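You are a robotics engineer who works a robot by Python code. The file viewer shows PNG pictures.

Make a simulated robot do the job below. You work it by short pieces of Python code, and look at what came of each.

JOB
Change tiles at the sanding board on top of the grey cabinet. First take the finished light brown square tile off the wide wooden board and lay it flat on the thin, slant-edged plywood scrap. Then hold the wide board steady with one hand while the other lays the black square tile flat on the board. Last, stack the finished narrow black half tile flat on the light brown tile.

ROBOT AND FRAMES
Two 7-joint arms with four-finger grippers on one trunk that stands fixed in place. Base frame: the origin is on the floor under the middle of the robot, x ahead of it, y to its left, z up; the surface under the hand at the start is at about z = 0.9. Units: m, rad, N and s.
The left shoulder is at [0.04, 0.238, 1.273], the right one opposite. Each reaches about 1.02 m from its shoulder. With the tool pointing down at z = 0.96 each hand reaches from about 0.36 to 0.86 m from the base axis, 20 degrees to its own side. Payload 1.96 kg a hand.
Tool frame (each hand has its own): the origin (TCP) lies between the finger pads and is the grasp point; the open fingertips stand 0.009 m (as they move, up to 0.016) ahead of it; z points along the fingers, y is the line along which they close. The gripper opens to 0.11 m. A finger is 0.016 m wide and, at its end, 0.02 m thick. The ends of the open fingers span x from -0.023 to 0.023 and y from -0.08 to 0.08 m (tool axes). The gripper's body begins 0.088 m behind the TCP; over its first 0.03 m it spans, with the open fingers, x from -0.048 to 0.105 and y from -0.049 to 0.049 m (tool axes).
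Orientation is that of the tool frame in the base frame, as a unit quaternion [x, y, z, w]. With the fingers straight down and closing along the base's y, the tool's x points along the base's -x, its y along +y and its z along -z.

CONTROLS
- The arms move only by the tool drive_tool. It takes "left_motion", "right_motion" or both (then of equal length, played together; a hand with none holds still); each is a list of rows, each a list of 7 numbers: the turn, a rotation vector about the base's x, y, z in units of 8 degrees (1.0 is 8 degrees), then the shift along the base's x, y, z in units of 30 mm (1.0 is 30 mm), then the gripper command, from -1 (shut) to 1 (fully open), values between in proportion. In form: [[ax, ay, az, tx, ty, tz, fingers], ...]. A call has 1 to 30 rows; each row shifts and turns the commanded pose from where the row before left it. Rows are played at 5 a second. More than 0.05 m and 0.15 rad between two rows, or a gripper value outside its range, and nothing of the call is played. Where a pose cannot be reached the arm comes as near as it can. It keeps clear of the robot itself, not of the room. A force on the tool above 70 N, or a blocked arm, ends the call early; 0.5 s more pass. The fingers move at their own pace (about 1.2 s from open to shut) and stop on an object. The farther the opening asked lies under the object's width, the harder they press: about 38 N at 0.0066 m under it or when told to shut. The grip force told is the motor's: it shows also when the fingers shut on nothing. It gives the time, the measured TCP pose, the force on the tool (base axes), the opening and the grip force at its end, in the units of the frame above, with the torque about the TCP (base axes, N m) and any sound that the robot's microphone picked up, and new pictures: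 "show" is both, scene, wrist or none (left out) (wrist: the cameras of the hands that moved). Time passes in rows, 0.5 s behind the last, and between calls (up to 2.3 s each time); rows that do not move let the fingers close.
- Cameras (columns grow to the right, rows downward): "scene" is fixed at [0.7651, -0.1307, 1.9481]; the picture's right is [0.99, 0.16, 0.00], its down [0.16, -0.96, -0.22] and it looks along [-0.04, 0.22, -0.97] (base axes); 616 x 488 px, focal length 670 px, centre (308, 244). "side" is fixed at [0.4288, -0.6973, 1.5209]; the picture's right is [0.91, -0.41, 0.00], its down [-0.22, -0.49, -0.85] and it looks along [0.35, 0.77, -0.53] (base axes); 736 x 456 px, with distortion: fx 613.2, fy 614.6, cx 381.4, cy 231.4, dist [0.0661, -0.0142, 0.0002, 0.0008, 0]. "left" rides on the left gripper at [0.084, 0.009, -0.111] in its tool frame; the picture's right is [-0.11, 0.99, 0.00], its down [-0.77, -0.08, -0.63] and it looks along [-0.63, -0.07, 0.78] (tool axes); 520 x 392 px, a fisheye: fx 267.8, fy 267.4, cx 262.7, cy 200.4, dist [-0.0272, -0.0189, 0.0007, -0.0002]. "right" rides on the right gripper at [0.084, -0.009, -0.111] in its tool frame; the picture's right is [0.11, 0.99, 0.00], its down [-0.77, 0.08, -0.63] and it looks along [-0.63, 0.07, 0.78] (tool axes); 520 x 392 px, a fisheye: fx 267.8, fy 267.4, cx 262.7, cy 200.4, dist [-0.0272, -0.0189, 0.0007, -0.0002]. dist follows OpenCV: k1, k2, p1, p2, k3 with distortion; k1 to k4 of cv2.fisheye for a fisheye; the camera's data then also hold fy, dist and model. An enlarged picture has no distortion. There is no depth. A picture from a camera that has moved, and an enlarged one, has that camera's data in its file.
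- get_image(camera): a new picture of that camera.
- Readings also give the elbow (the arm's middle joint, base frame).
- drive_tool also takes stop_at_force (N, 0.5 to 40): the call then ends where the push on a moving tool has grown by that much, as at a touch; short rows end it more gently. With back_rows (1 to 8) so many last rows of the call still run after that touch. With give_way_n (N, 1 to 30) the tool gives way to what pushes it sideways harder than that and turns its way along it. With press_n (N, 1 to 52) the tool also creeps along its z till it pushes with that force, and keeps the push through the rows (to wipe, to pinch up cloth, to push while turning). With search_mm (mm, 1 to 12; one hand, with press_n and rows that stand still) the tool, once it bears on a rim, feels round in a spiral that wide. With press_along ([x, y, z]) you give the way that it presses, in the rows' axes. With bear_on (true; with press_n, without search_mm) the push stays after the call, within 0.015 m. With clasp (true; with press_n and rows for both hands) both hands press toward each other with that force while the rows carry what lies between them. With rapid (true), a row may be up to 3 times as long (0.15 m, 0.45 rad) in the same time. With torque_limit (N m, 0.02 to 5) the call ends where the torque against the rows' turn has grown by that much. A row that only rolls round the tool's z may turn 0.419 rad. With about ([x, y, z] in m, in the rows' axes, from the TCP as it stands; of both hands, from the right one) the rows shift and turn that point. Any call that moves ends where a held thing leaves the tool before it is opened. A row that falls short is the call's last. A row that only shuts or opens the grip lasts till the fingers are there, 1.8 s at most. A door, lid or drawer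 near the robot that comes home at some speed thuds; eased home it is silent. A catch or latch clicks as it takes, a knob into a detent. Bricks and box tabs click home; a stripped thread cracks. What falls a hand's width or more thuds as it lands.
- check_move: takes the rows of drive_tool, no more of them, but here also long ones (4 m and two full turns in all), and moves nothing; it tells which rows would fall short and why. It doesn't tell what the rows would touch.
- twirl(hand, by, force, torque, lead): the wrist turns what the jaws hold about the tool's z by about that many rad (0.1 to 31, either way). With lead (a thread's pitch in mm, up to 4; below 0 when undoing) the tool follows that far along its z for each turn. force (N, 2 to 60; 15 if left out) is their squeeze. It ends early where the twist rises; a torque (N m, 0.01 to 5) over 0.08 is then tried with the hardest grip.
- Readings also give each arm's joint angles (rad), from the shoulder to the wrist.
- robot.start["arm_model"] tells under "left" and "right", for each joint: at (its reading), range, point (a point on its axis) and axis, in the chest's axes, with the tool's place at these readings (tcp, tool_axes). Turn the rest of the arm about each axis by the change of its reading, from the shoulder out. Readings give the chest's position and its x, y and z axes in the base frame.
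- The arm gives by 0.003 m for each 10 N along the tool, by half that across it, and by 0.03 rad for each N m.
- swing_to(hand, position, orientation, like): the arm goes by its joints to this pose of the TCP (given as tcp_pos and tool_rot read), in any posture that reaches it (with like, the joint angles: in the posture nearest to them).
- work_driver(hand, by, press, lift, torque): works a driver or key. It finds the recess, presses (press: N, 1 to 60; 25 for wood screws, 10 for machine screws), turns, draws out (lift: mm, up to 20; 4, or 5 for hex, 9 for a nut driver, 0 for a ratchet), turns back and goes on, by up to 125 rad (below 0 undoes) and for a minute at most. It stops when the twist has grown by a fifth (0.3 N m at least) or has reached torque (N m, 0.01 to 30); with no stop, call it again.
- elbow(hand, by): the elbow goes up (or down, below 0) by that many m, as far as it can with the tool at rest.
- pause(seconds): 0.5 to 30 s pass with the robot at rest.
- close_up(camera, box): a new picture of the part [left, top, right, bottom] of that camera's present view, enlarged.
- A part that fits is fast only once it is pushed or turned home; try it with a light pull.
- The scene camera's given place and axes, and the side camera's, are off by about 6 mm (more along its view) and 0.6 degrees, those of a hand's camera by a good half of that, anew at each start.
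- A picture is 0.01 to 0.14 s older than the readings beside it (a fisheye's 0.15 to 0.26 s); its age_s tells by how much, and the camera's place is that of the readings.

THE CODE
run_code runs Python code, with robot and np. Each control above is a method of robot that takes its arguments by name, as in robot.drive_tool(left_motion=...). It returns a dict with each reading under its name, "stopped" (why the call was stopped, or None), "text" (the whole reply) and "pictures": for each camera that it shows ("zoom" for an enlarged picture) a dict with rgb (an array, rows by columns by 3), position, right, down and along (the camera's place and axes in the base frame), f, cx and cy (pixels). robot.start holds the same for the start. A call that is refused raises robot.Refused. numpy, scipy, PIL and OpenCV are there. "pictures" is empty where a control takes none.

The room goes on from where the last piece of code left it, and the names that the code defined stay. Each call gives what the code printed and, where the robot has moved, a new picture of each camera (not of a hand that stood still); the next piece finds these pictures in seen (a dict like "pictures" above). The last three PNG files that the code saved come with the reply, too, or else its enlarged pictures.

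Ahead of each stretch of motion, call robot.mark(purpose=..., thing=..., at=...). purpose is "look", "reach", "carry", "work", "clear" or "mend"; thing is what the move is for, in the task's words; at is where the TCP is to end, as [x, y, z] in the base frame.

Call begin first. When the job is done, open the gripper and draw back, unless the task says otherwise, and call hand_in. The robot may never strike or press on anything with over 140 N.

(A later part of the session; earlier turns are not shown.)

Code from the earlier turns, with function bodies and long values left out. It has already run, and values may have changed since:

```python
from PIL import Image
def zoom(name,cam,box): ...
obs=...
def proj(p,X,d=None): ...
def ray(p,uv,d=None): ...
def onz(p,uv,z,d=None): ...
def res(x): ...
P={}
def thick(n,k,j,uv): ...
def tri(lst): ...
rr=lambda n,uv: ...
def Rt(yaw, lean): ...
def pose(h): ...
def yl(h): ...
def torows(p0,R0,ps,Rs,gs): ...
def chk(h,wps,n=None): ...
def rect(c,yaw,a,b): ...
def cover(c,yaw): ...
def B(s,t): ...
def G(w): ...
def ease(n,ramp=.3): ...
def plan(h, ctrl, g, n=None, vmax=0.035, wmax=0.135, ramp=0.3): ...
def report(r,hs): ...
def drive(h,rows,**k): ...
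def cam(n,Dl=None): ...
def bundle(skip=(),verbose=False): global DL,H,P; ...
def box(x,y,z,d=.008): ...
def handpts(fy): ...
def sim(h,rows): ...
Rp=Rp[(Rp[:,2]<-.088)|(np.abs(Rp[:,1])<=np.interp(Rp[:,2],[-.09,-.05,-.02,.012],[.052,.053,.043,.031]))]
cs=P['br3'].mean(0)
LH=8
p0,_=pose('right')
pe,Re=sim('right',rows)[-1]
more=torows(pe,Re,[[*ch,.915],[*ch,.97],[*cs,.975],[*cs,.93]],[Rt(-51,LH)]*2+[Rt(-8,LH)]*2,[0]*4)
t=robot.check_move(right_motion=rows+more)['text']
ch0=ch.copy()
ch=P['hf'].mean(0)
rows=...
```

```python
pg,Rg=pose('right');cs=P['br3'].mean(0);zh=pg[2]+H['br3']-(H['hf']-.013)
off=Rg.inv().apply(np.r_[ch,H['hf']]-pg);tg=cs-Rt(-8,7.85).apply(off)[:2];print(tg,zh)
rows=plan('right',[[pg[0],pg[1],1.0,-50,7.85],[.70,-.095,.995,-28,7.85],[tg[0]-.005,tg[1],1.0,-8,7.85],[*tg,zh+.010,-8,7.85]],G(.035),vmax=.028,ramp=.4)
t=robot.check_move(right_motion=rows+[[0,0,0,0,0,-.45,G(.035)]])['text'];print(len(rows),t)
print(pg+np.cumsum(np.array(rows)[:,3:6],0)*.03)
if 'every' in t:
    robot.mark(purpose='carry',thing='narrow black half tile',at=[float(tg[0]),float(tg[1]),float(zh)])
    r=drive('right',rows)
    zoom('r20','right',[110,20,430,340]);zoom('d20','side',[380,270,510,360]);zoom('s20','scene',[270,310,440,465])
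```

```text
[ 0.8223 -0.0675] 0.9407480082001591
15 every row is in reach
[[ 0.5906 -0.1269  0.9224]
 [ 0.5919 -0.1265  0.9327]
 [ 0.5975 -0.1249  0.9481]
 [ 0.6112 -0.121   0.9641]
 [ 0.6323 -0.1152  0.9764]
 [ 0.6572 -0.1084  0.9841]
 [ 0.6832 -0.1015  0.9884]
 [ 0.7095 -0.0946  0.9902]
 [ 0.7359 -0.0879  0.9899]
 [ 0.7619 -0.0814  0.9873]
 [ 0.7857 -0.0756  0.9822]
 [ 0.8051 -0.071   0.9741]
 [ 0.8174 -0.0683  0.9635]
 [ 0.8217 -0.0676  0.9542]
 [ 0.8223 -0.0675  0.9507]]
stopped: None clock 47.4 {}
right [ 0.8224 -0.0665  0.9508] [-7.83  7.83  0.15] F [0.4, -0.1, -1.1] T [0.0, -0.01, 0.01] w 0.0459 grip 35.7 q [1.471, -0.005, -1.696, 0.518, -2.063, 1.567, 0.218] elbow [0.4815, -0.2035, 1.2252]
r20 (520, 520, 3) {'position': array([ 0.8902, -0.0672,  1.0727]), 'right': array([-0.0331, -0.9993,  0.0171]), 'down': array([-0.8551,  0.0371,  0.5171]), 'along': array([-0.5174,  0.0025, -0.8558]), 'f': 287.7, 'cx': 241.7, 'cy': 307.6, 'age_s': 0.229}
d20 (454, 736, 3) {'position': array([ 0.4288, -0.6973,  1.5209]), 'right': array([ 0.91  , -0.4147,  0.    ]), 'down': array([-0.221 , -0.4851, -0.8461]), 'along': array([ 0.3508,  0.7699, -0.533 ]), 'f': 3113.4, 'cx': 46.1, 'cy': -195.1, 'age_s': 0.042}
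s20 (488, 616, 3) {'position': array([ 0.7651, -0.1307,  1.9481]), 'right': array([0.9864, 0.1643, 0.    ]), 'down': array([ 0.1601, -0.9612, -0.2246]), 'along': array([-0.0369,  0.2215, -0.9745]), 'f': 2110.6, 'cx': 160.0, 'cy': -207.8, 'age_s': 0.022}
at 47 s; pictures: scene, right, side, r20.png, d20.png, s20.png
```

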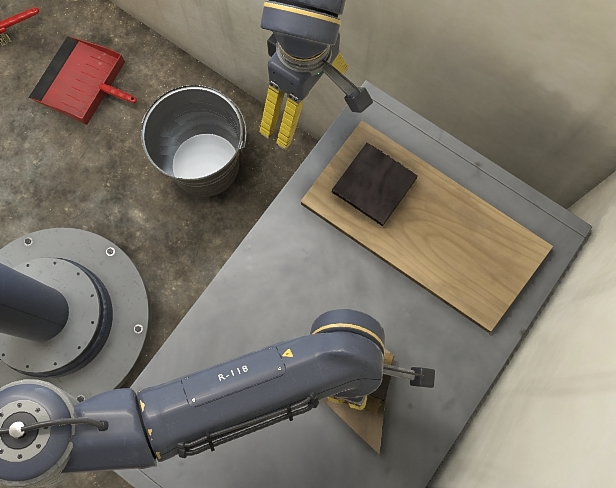

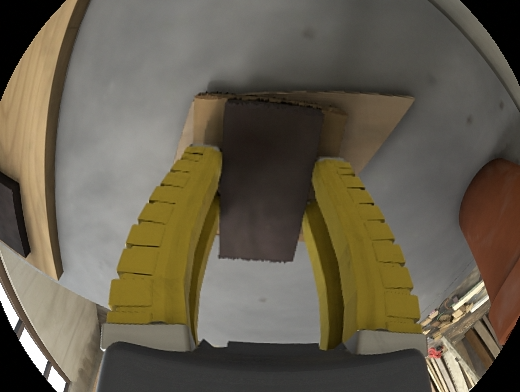

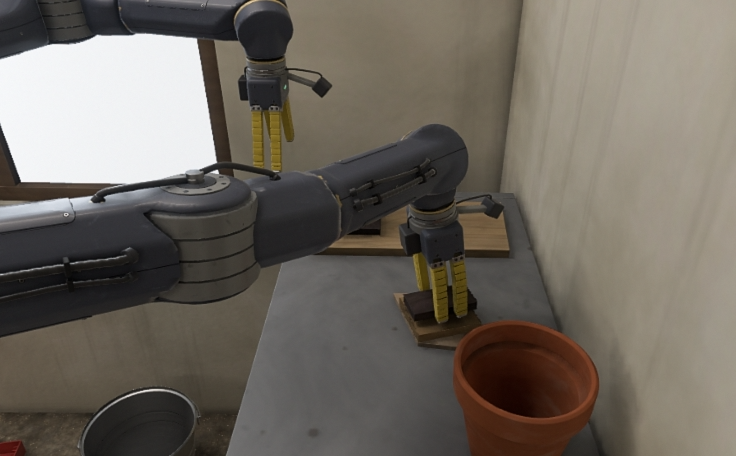

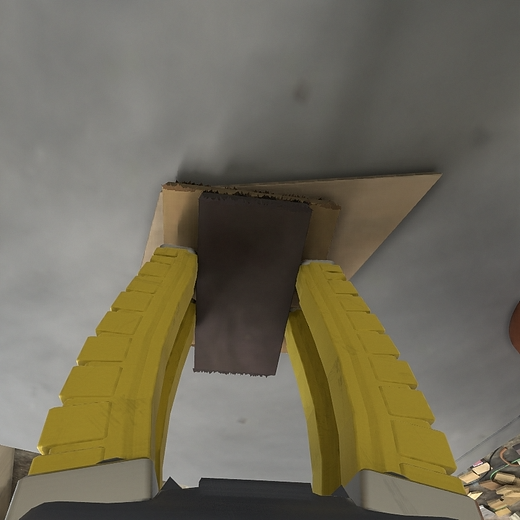

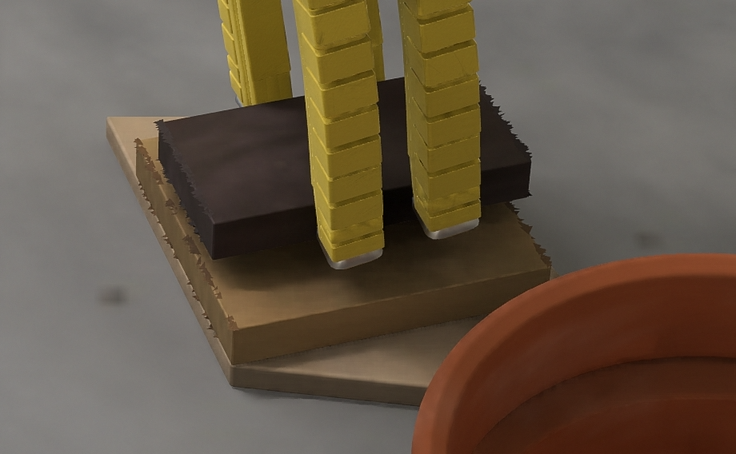

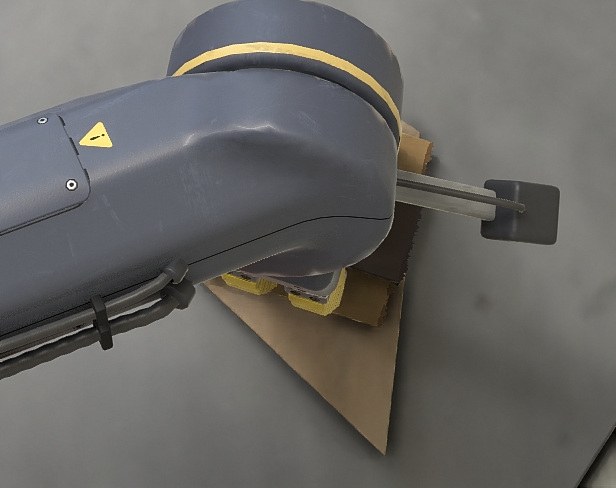

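```python
rows=[[0,0,0,0,0,-d/.03,G(.035)] for d in(.003,.003,.002,.0015,.001,.001,.001,.001)]
robot.mark(purpose='carry',thing='narrow black half tile',at=[float(tg[0]),float(tg[1]),float(zh)])
r=drive('right',rows,stop_at_force=3.5)
zoom('r21','right',[110,20,430,340]);zoom('d21','side',[380,270,510,360])
```

```text
stopped: stopped in row 6 (right hand): the force on the tool changed by as much as was asked; the commanded pose now lies on the row's line, as far along as the tool got clock 49.2 {}
right [ 0.8226 -0.0667  0.9431] [-7.94  7.94  0.02] F [-0.1, 0.8, 0.6] T [0.02, -0.03, -0.02] w 0.0464 grip 36.1 q [1.459, -0.014, -1.695, 0.494, -2.061, 1.553, 0.211] elbow [0.4812, -0.1982, 1.2203]
r21 (520, 520, 3) {'position': array([ 0.8908, -0.0662,  1.0644]), 'right': array([-0.0326, -0.9993,  0.0167]), 'down': array([-0.8548,  0.0365,  0.5176]), 'along': array([-0.5179,  0.0025, -0.8554]), 'f': 287.7, 'cx': 241.7, 'cy': 307.6, 'age_s': 0.209}
d21 (454, 736, 3) {'position': array([ 0.4288, -0.6973,  1.5209]), 'right': array([ 0.91  , -0.4147,  0.    ]), 'down': array([-0.221 , -0.4851, -0.8461]), 'along': array([ 0.3508,  0.7699, -0.533 ]), 'f': 3113.4, 'cx': 46.1, 'cy': -195.1, 'age_s': 0.021}
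at 49 s; pictures: scene, right, side, r21.png, d21.png
```

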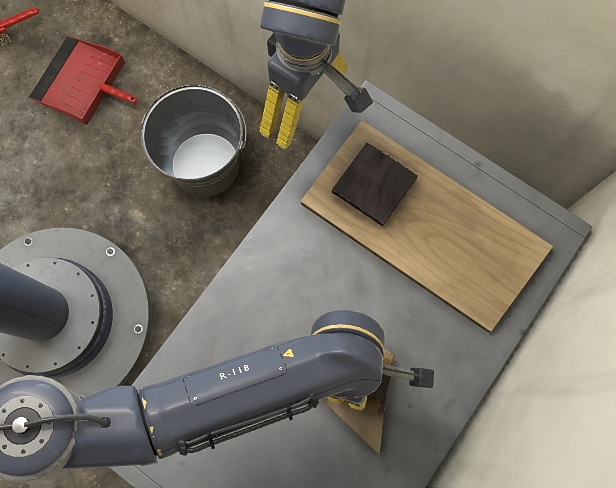

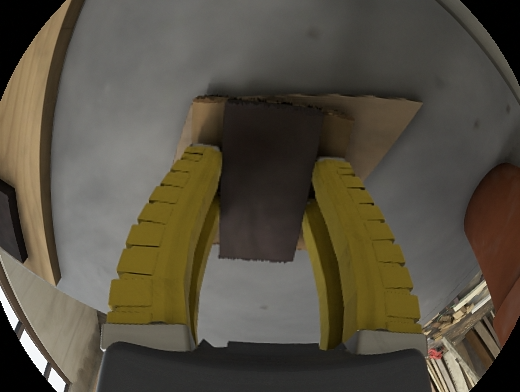

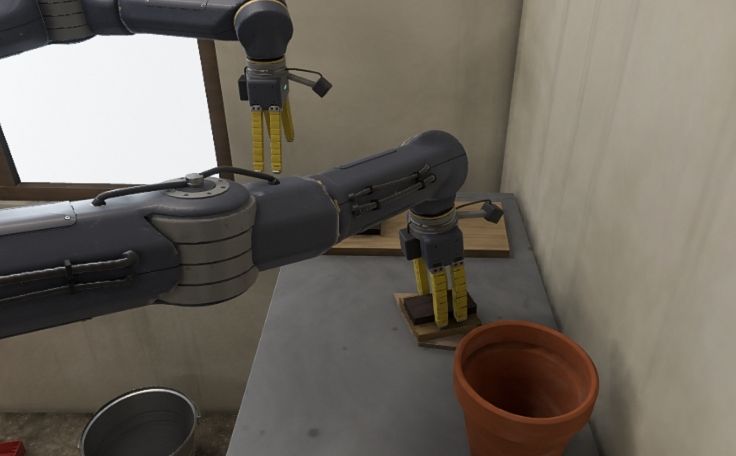

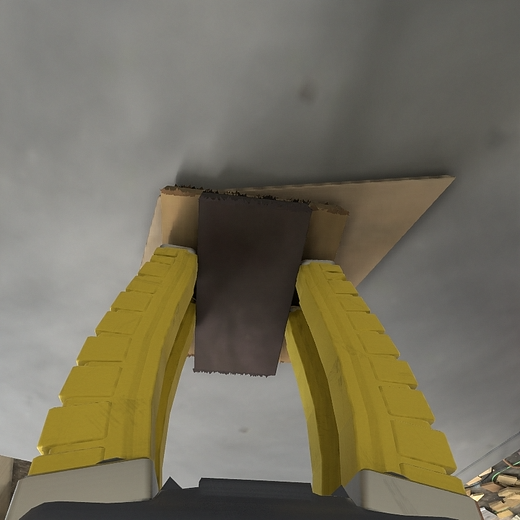

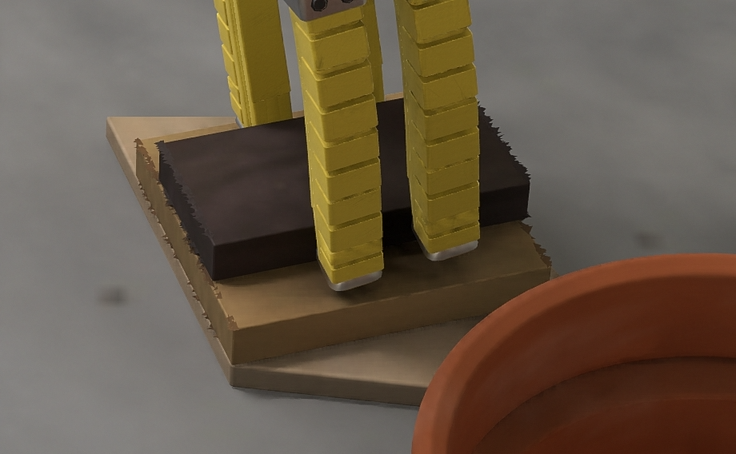

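```python
p0,_=pose('right')
rows=[[0,0,0,0,0,0,G(.075)]]+plan('right',[[p0[0]-.004,p0[1],1.025,-8,7.9],[p0[0]-.06,p0[1]-.015,1.06,-8,6],[.66,-.11,1.08,-8,4]],(G(.075),1.0),vmax=.034,ramp=.45)
t=robot.check_move(right_motion=rows)['text'];print(len(rows),t)
if 'every' in t:
    robot.mark(purpose='clear',thing='narrow black half tile',at=[.66,-.11,1.08])
    r=drive('right',rows);print(r['text'])
    zoom('s22','scene',[270,110,570,465]);zoom('d22','side',[380,270,510,360])
    a=robot.get_image(camera='side')['pictures']['side']['rgb'].astype(int)
    Image.fromarray(np.clip(np.abs(a-robot.start['pictures']['side']['rgb'].astype(int))*3,0,255).astype('u1')).save('diff.png')
```

```text
12 every row is in reach
stopped: None clock 52.4 {}
right [ 0.6597 -0.1104  1.0787] [-8.15  4.14  0.05] F [1.3, 0.4, 0.6] T [0.01, 0.03, -0.01] w 0.11 grip 0.0 q [1.702, 0.433, -1.696, 1.522, -2.075, 1.791, 0.665] elbow [0.4535, -0.392, 1.3213]
clock: 52.4
left_tcp_pos: [0.6815, 0.3011, 1.0586]
left_tool_rot: [0.975, -0.224, -0.001, 0.001]
left_contact_force: [-0.6, 0.5, 0.1]
left_torque: [0.0, -0.04, 0.0]
left_gripper_width: 0.11
left_grasp_force: 0.1
left_joint angles: [1.609, 0.702, -1.6, 1.412, -2.155, 1.913, -0.36]
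left_elbow: [0.3995, 0.5016, 1.2856]
right_tcp_pos: [0.6597, -0.1104, 1.0787]
right_tool_rot: [0.997, -0.071, 0.036, 0.003]
right_contact_force: [1.3, 0.4, 0.6]
right_torque: [0.01, 0.03, -0.01]
right_gripper_width: 0.11
right_grasp_force: 0.0
right_joint angles: [1.702, 0.433, -1.696, 1.522, -2.075, 1.791, 0.665]
right_elbow: [0.4535, -0.392, 1.3213]
right joints allow a turn about the tool's z of: [2.793, -3.665]
chest position: [0.0015, -0.0001, 1.2721]
chest axes: [[1.0, 0.0, 0.0], [0.0, 1.0, 0.0], [0.0, 0.0, 1.0]]
s22 (488, 616, 3) {'position': array([ 0.7651, -0.1307,  1.9481]), 'right': array([0.9864, 0.1643, 0.    ]), 'down': array([ 0.1601, -0.9612, -0.2246]), 'along': array([-0.0369,  0.2215, -0.9745]), 'f': 921.5, 'cx': 192.6, 'cy': 184.2, 'age_s': 0.045}
d22 (454, 736, 3) {'position': array([ 0.4288, -0.6973,  1.5209]), 'right': array([ 0.91  , -0.4147,  0.    ]), 'down': array([-0.221 , -0.4851, -0.8461]), 'along': array([ 0.3508,  0.7699, -0.533 ]), 'f': 3113.4, 'cx': 46.1, 'cy': -195.1, 'age_s': 0.032}
at 52 s; pictures: scene, right, side, s22.png, d22.png, diff.png
```

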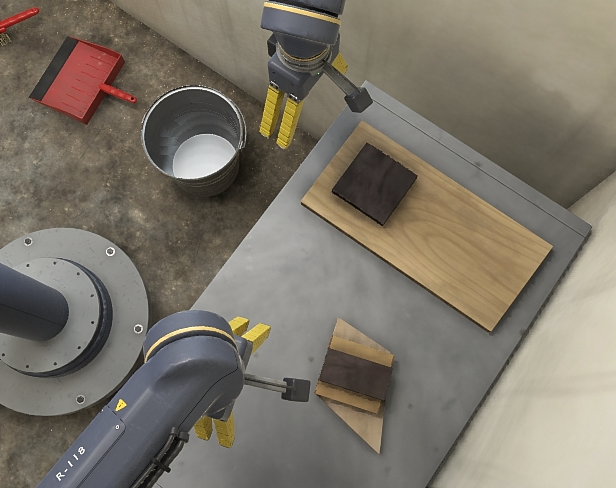

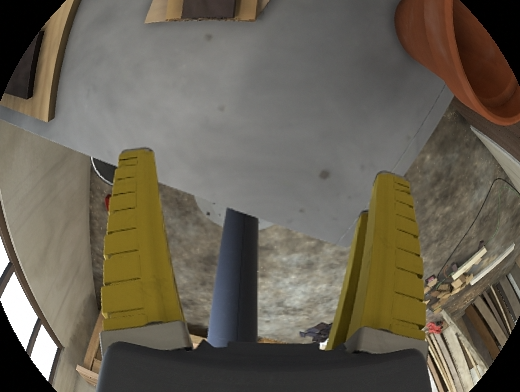

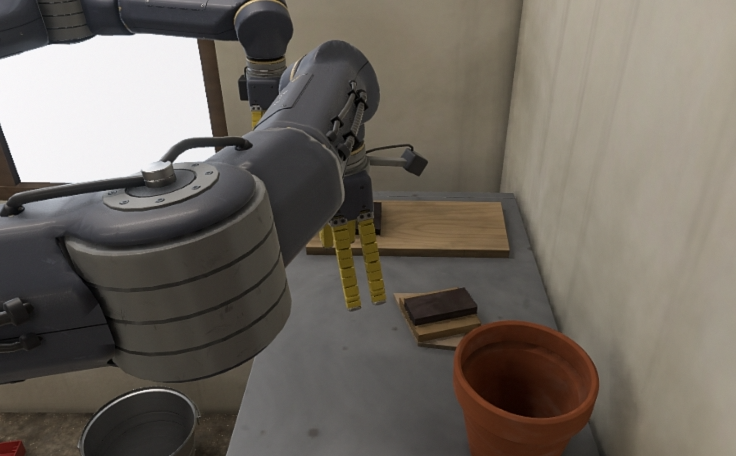

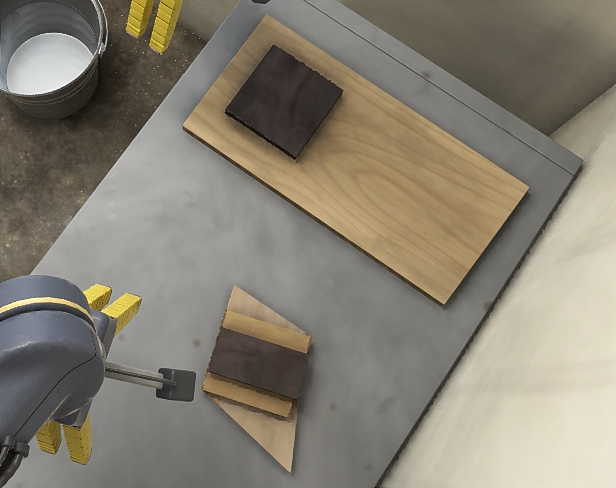

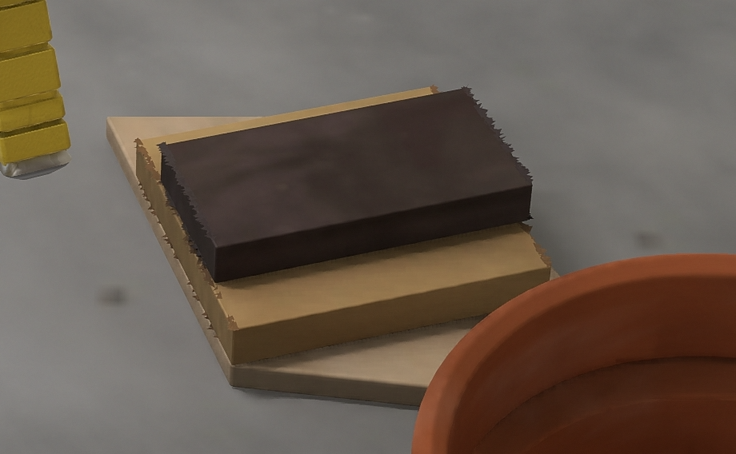

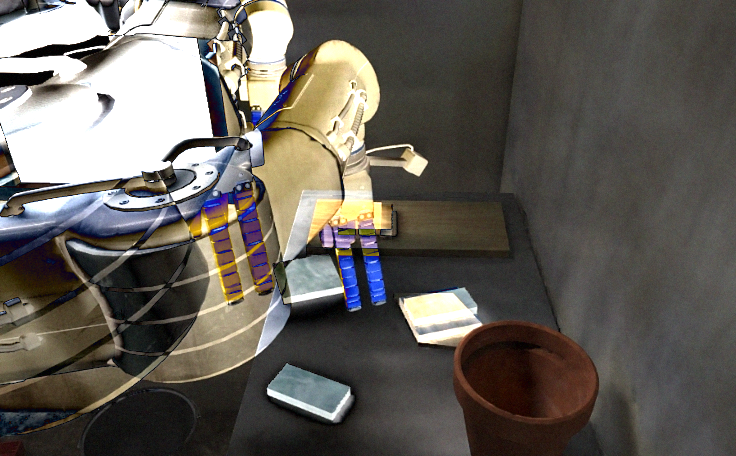

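Request:
hand_in()

```text
Handed in.
```

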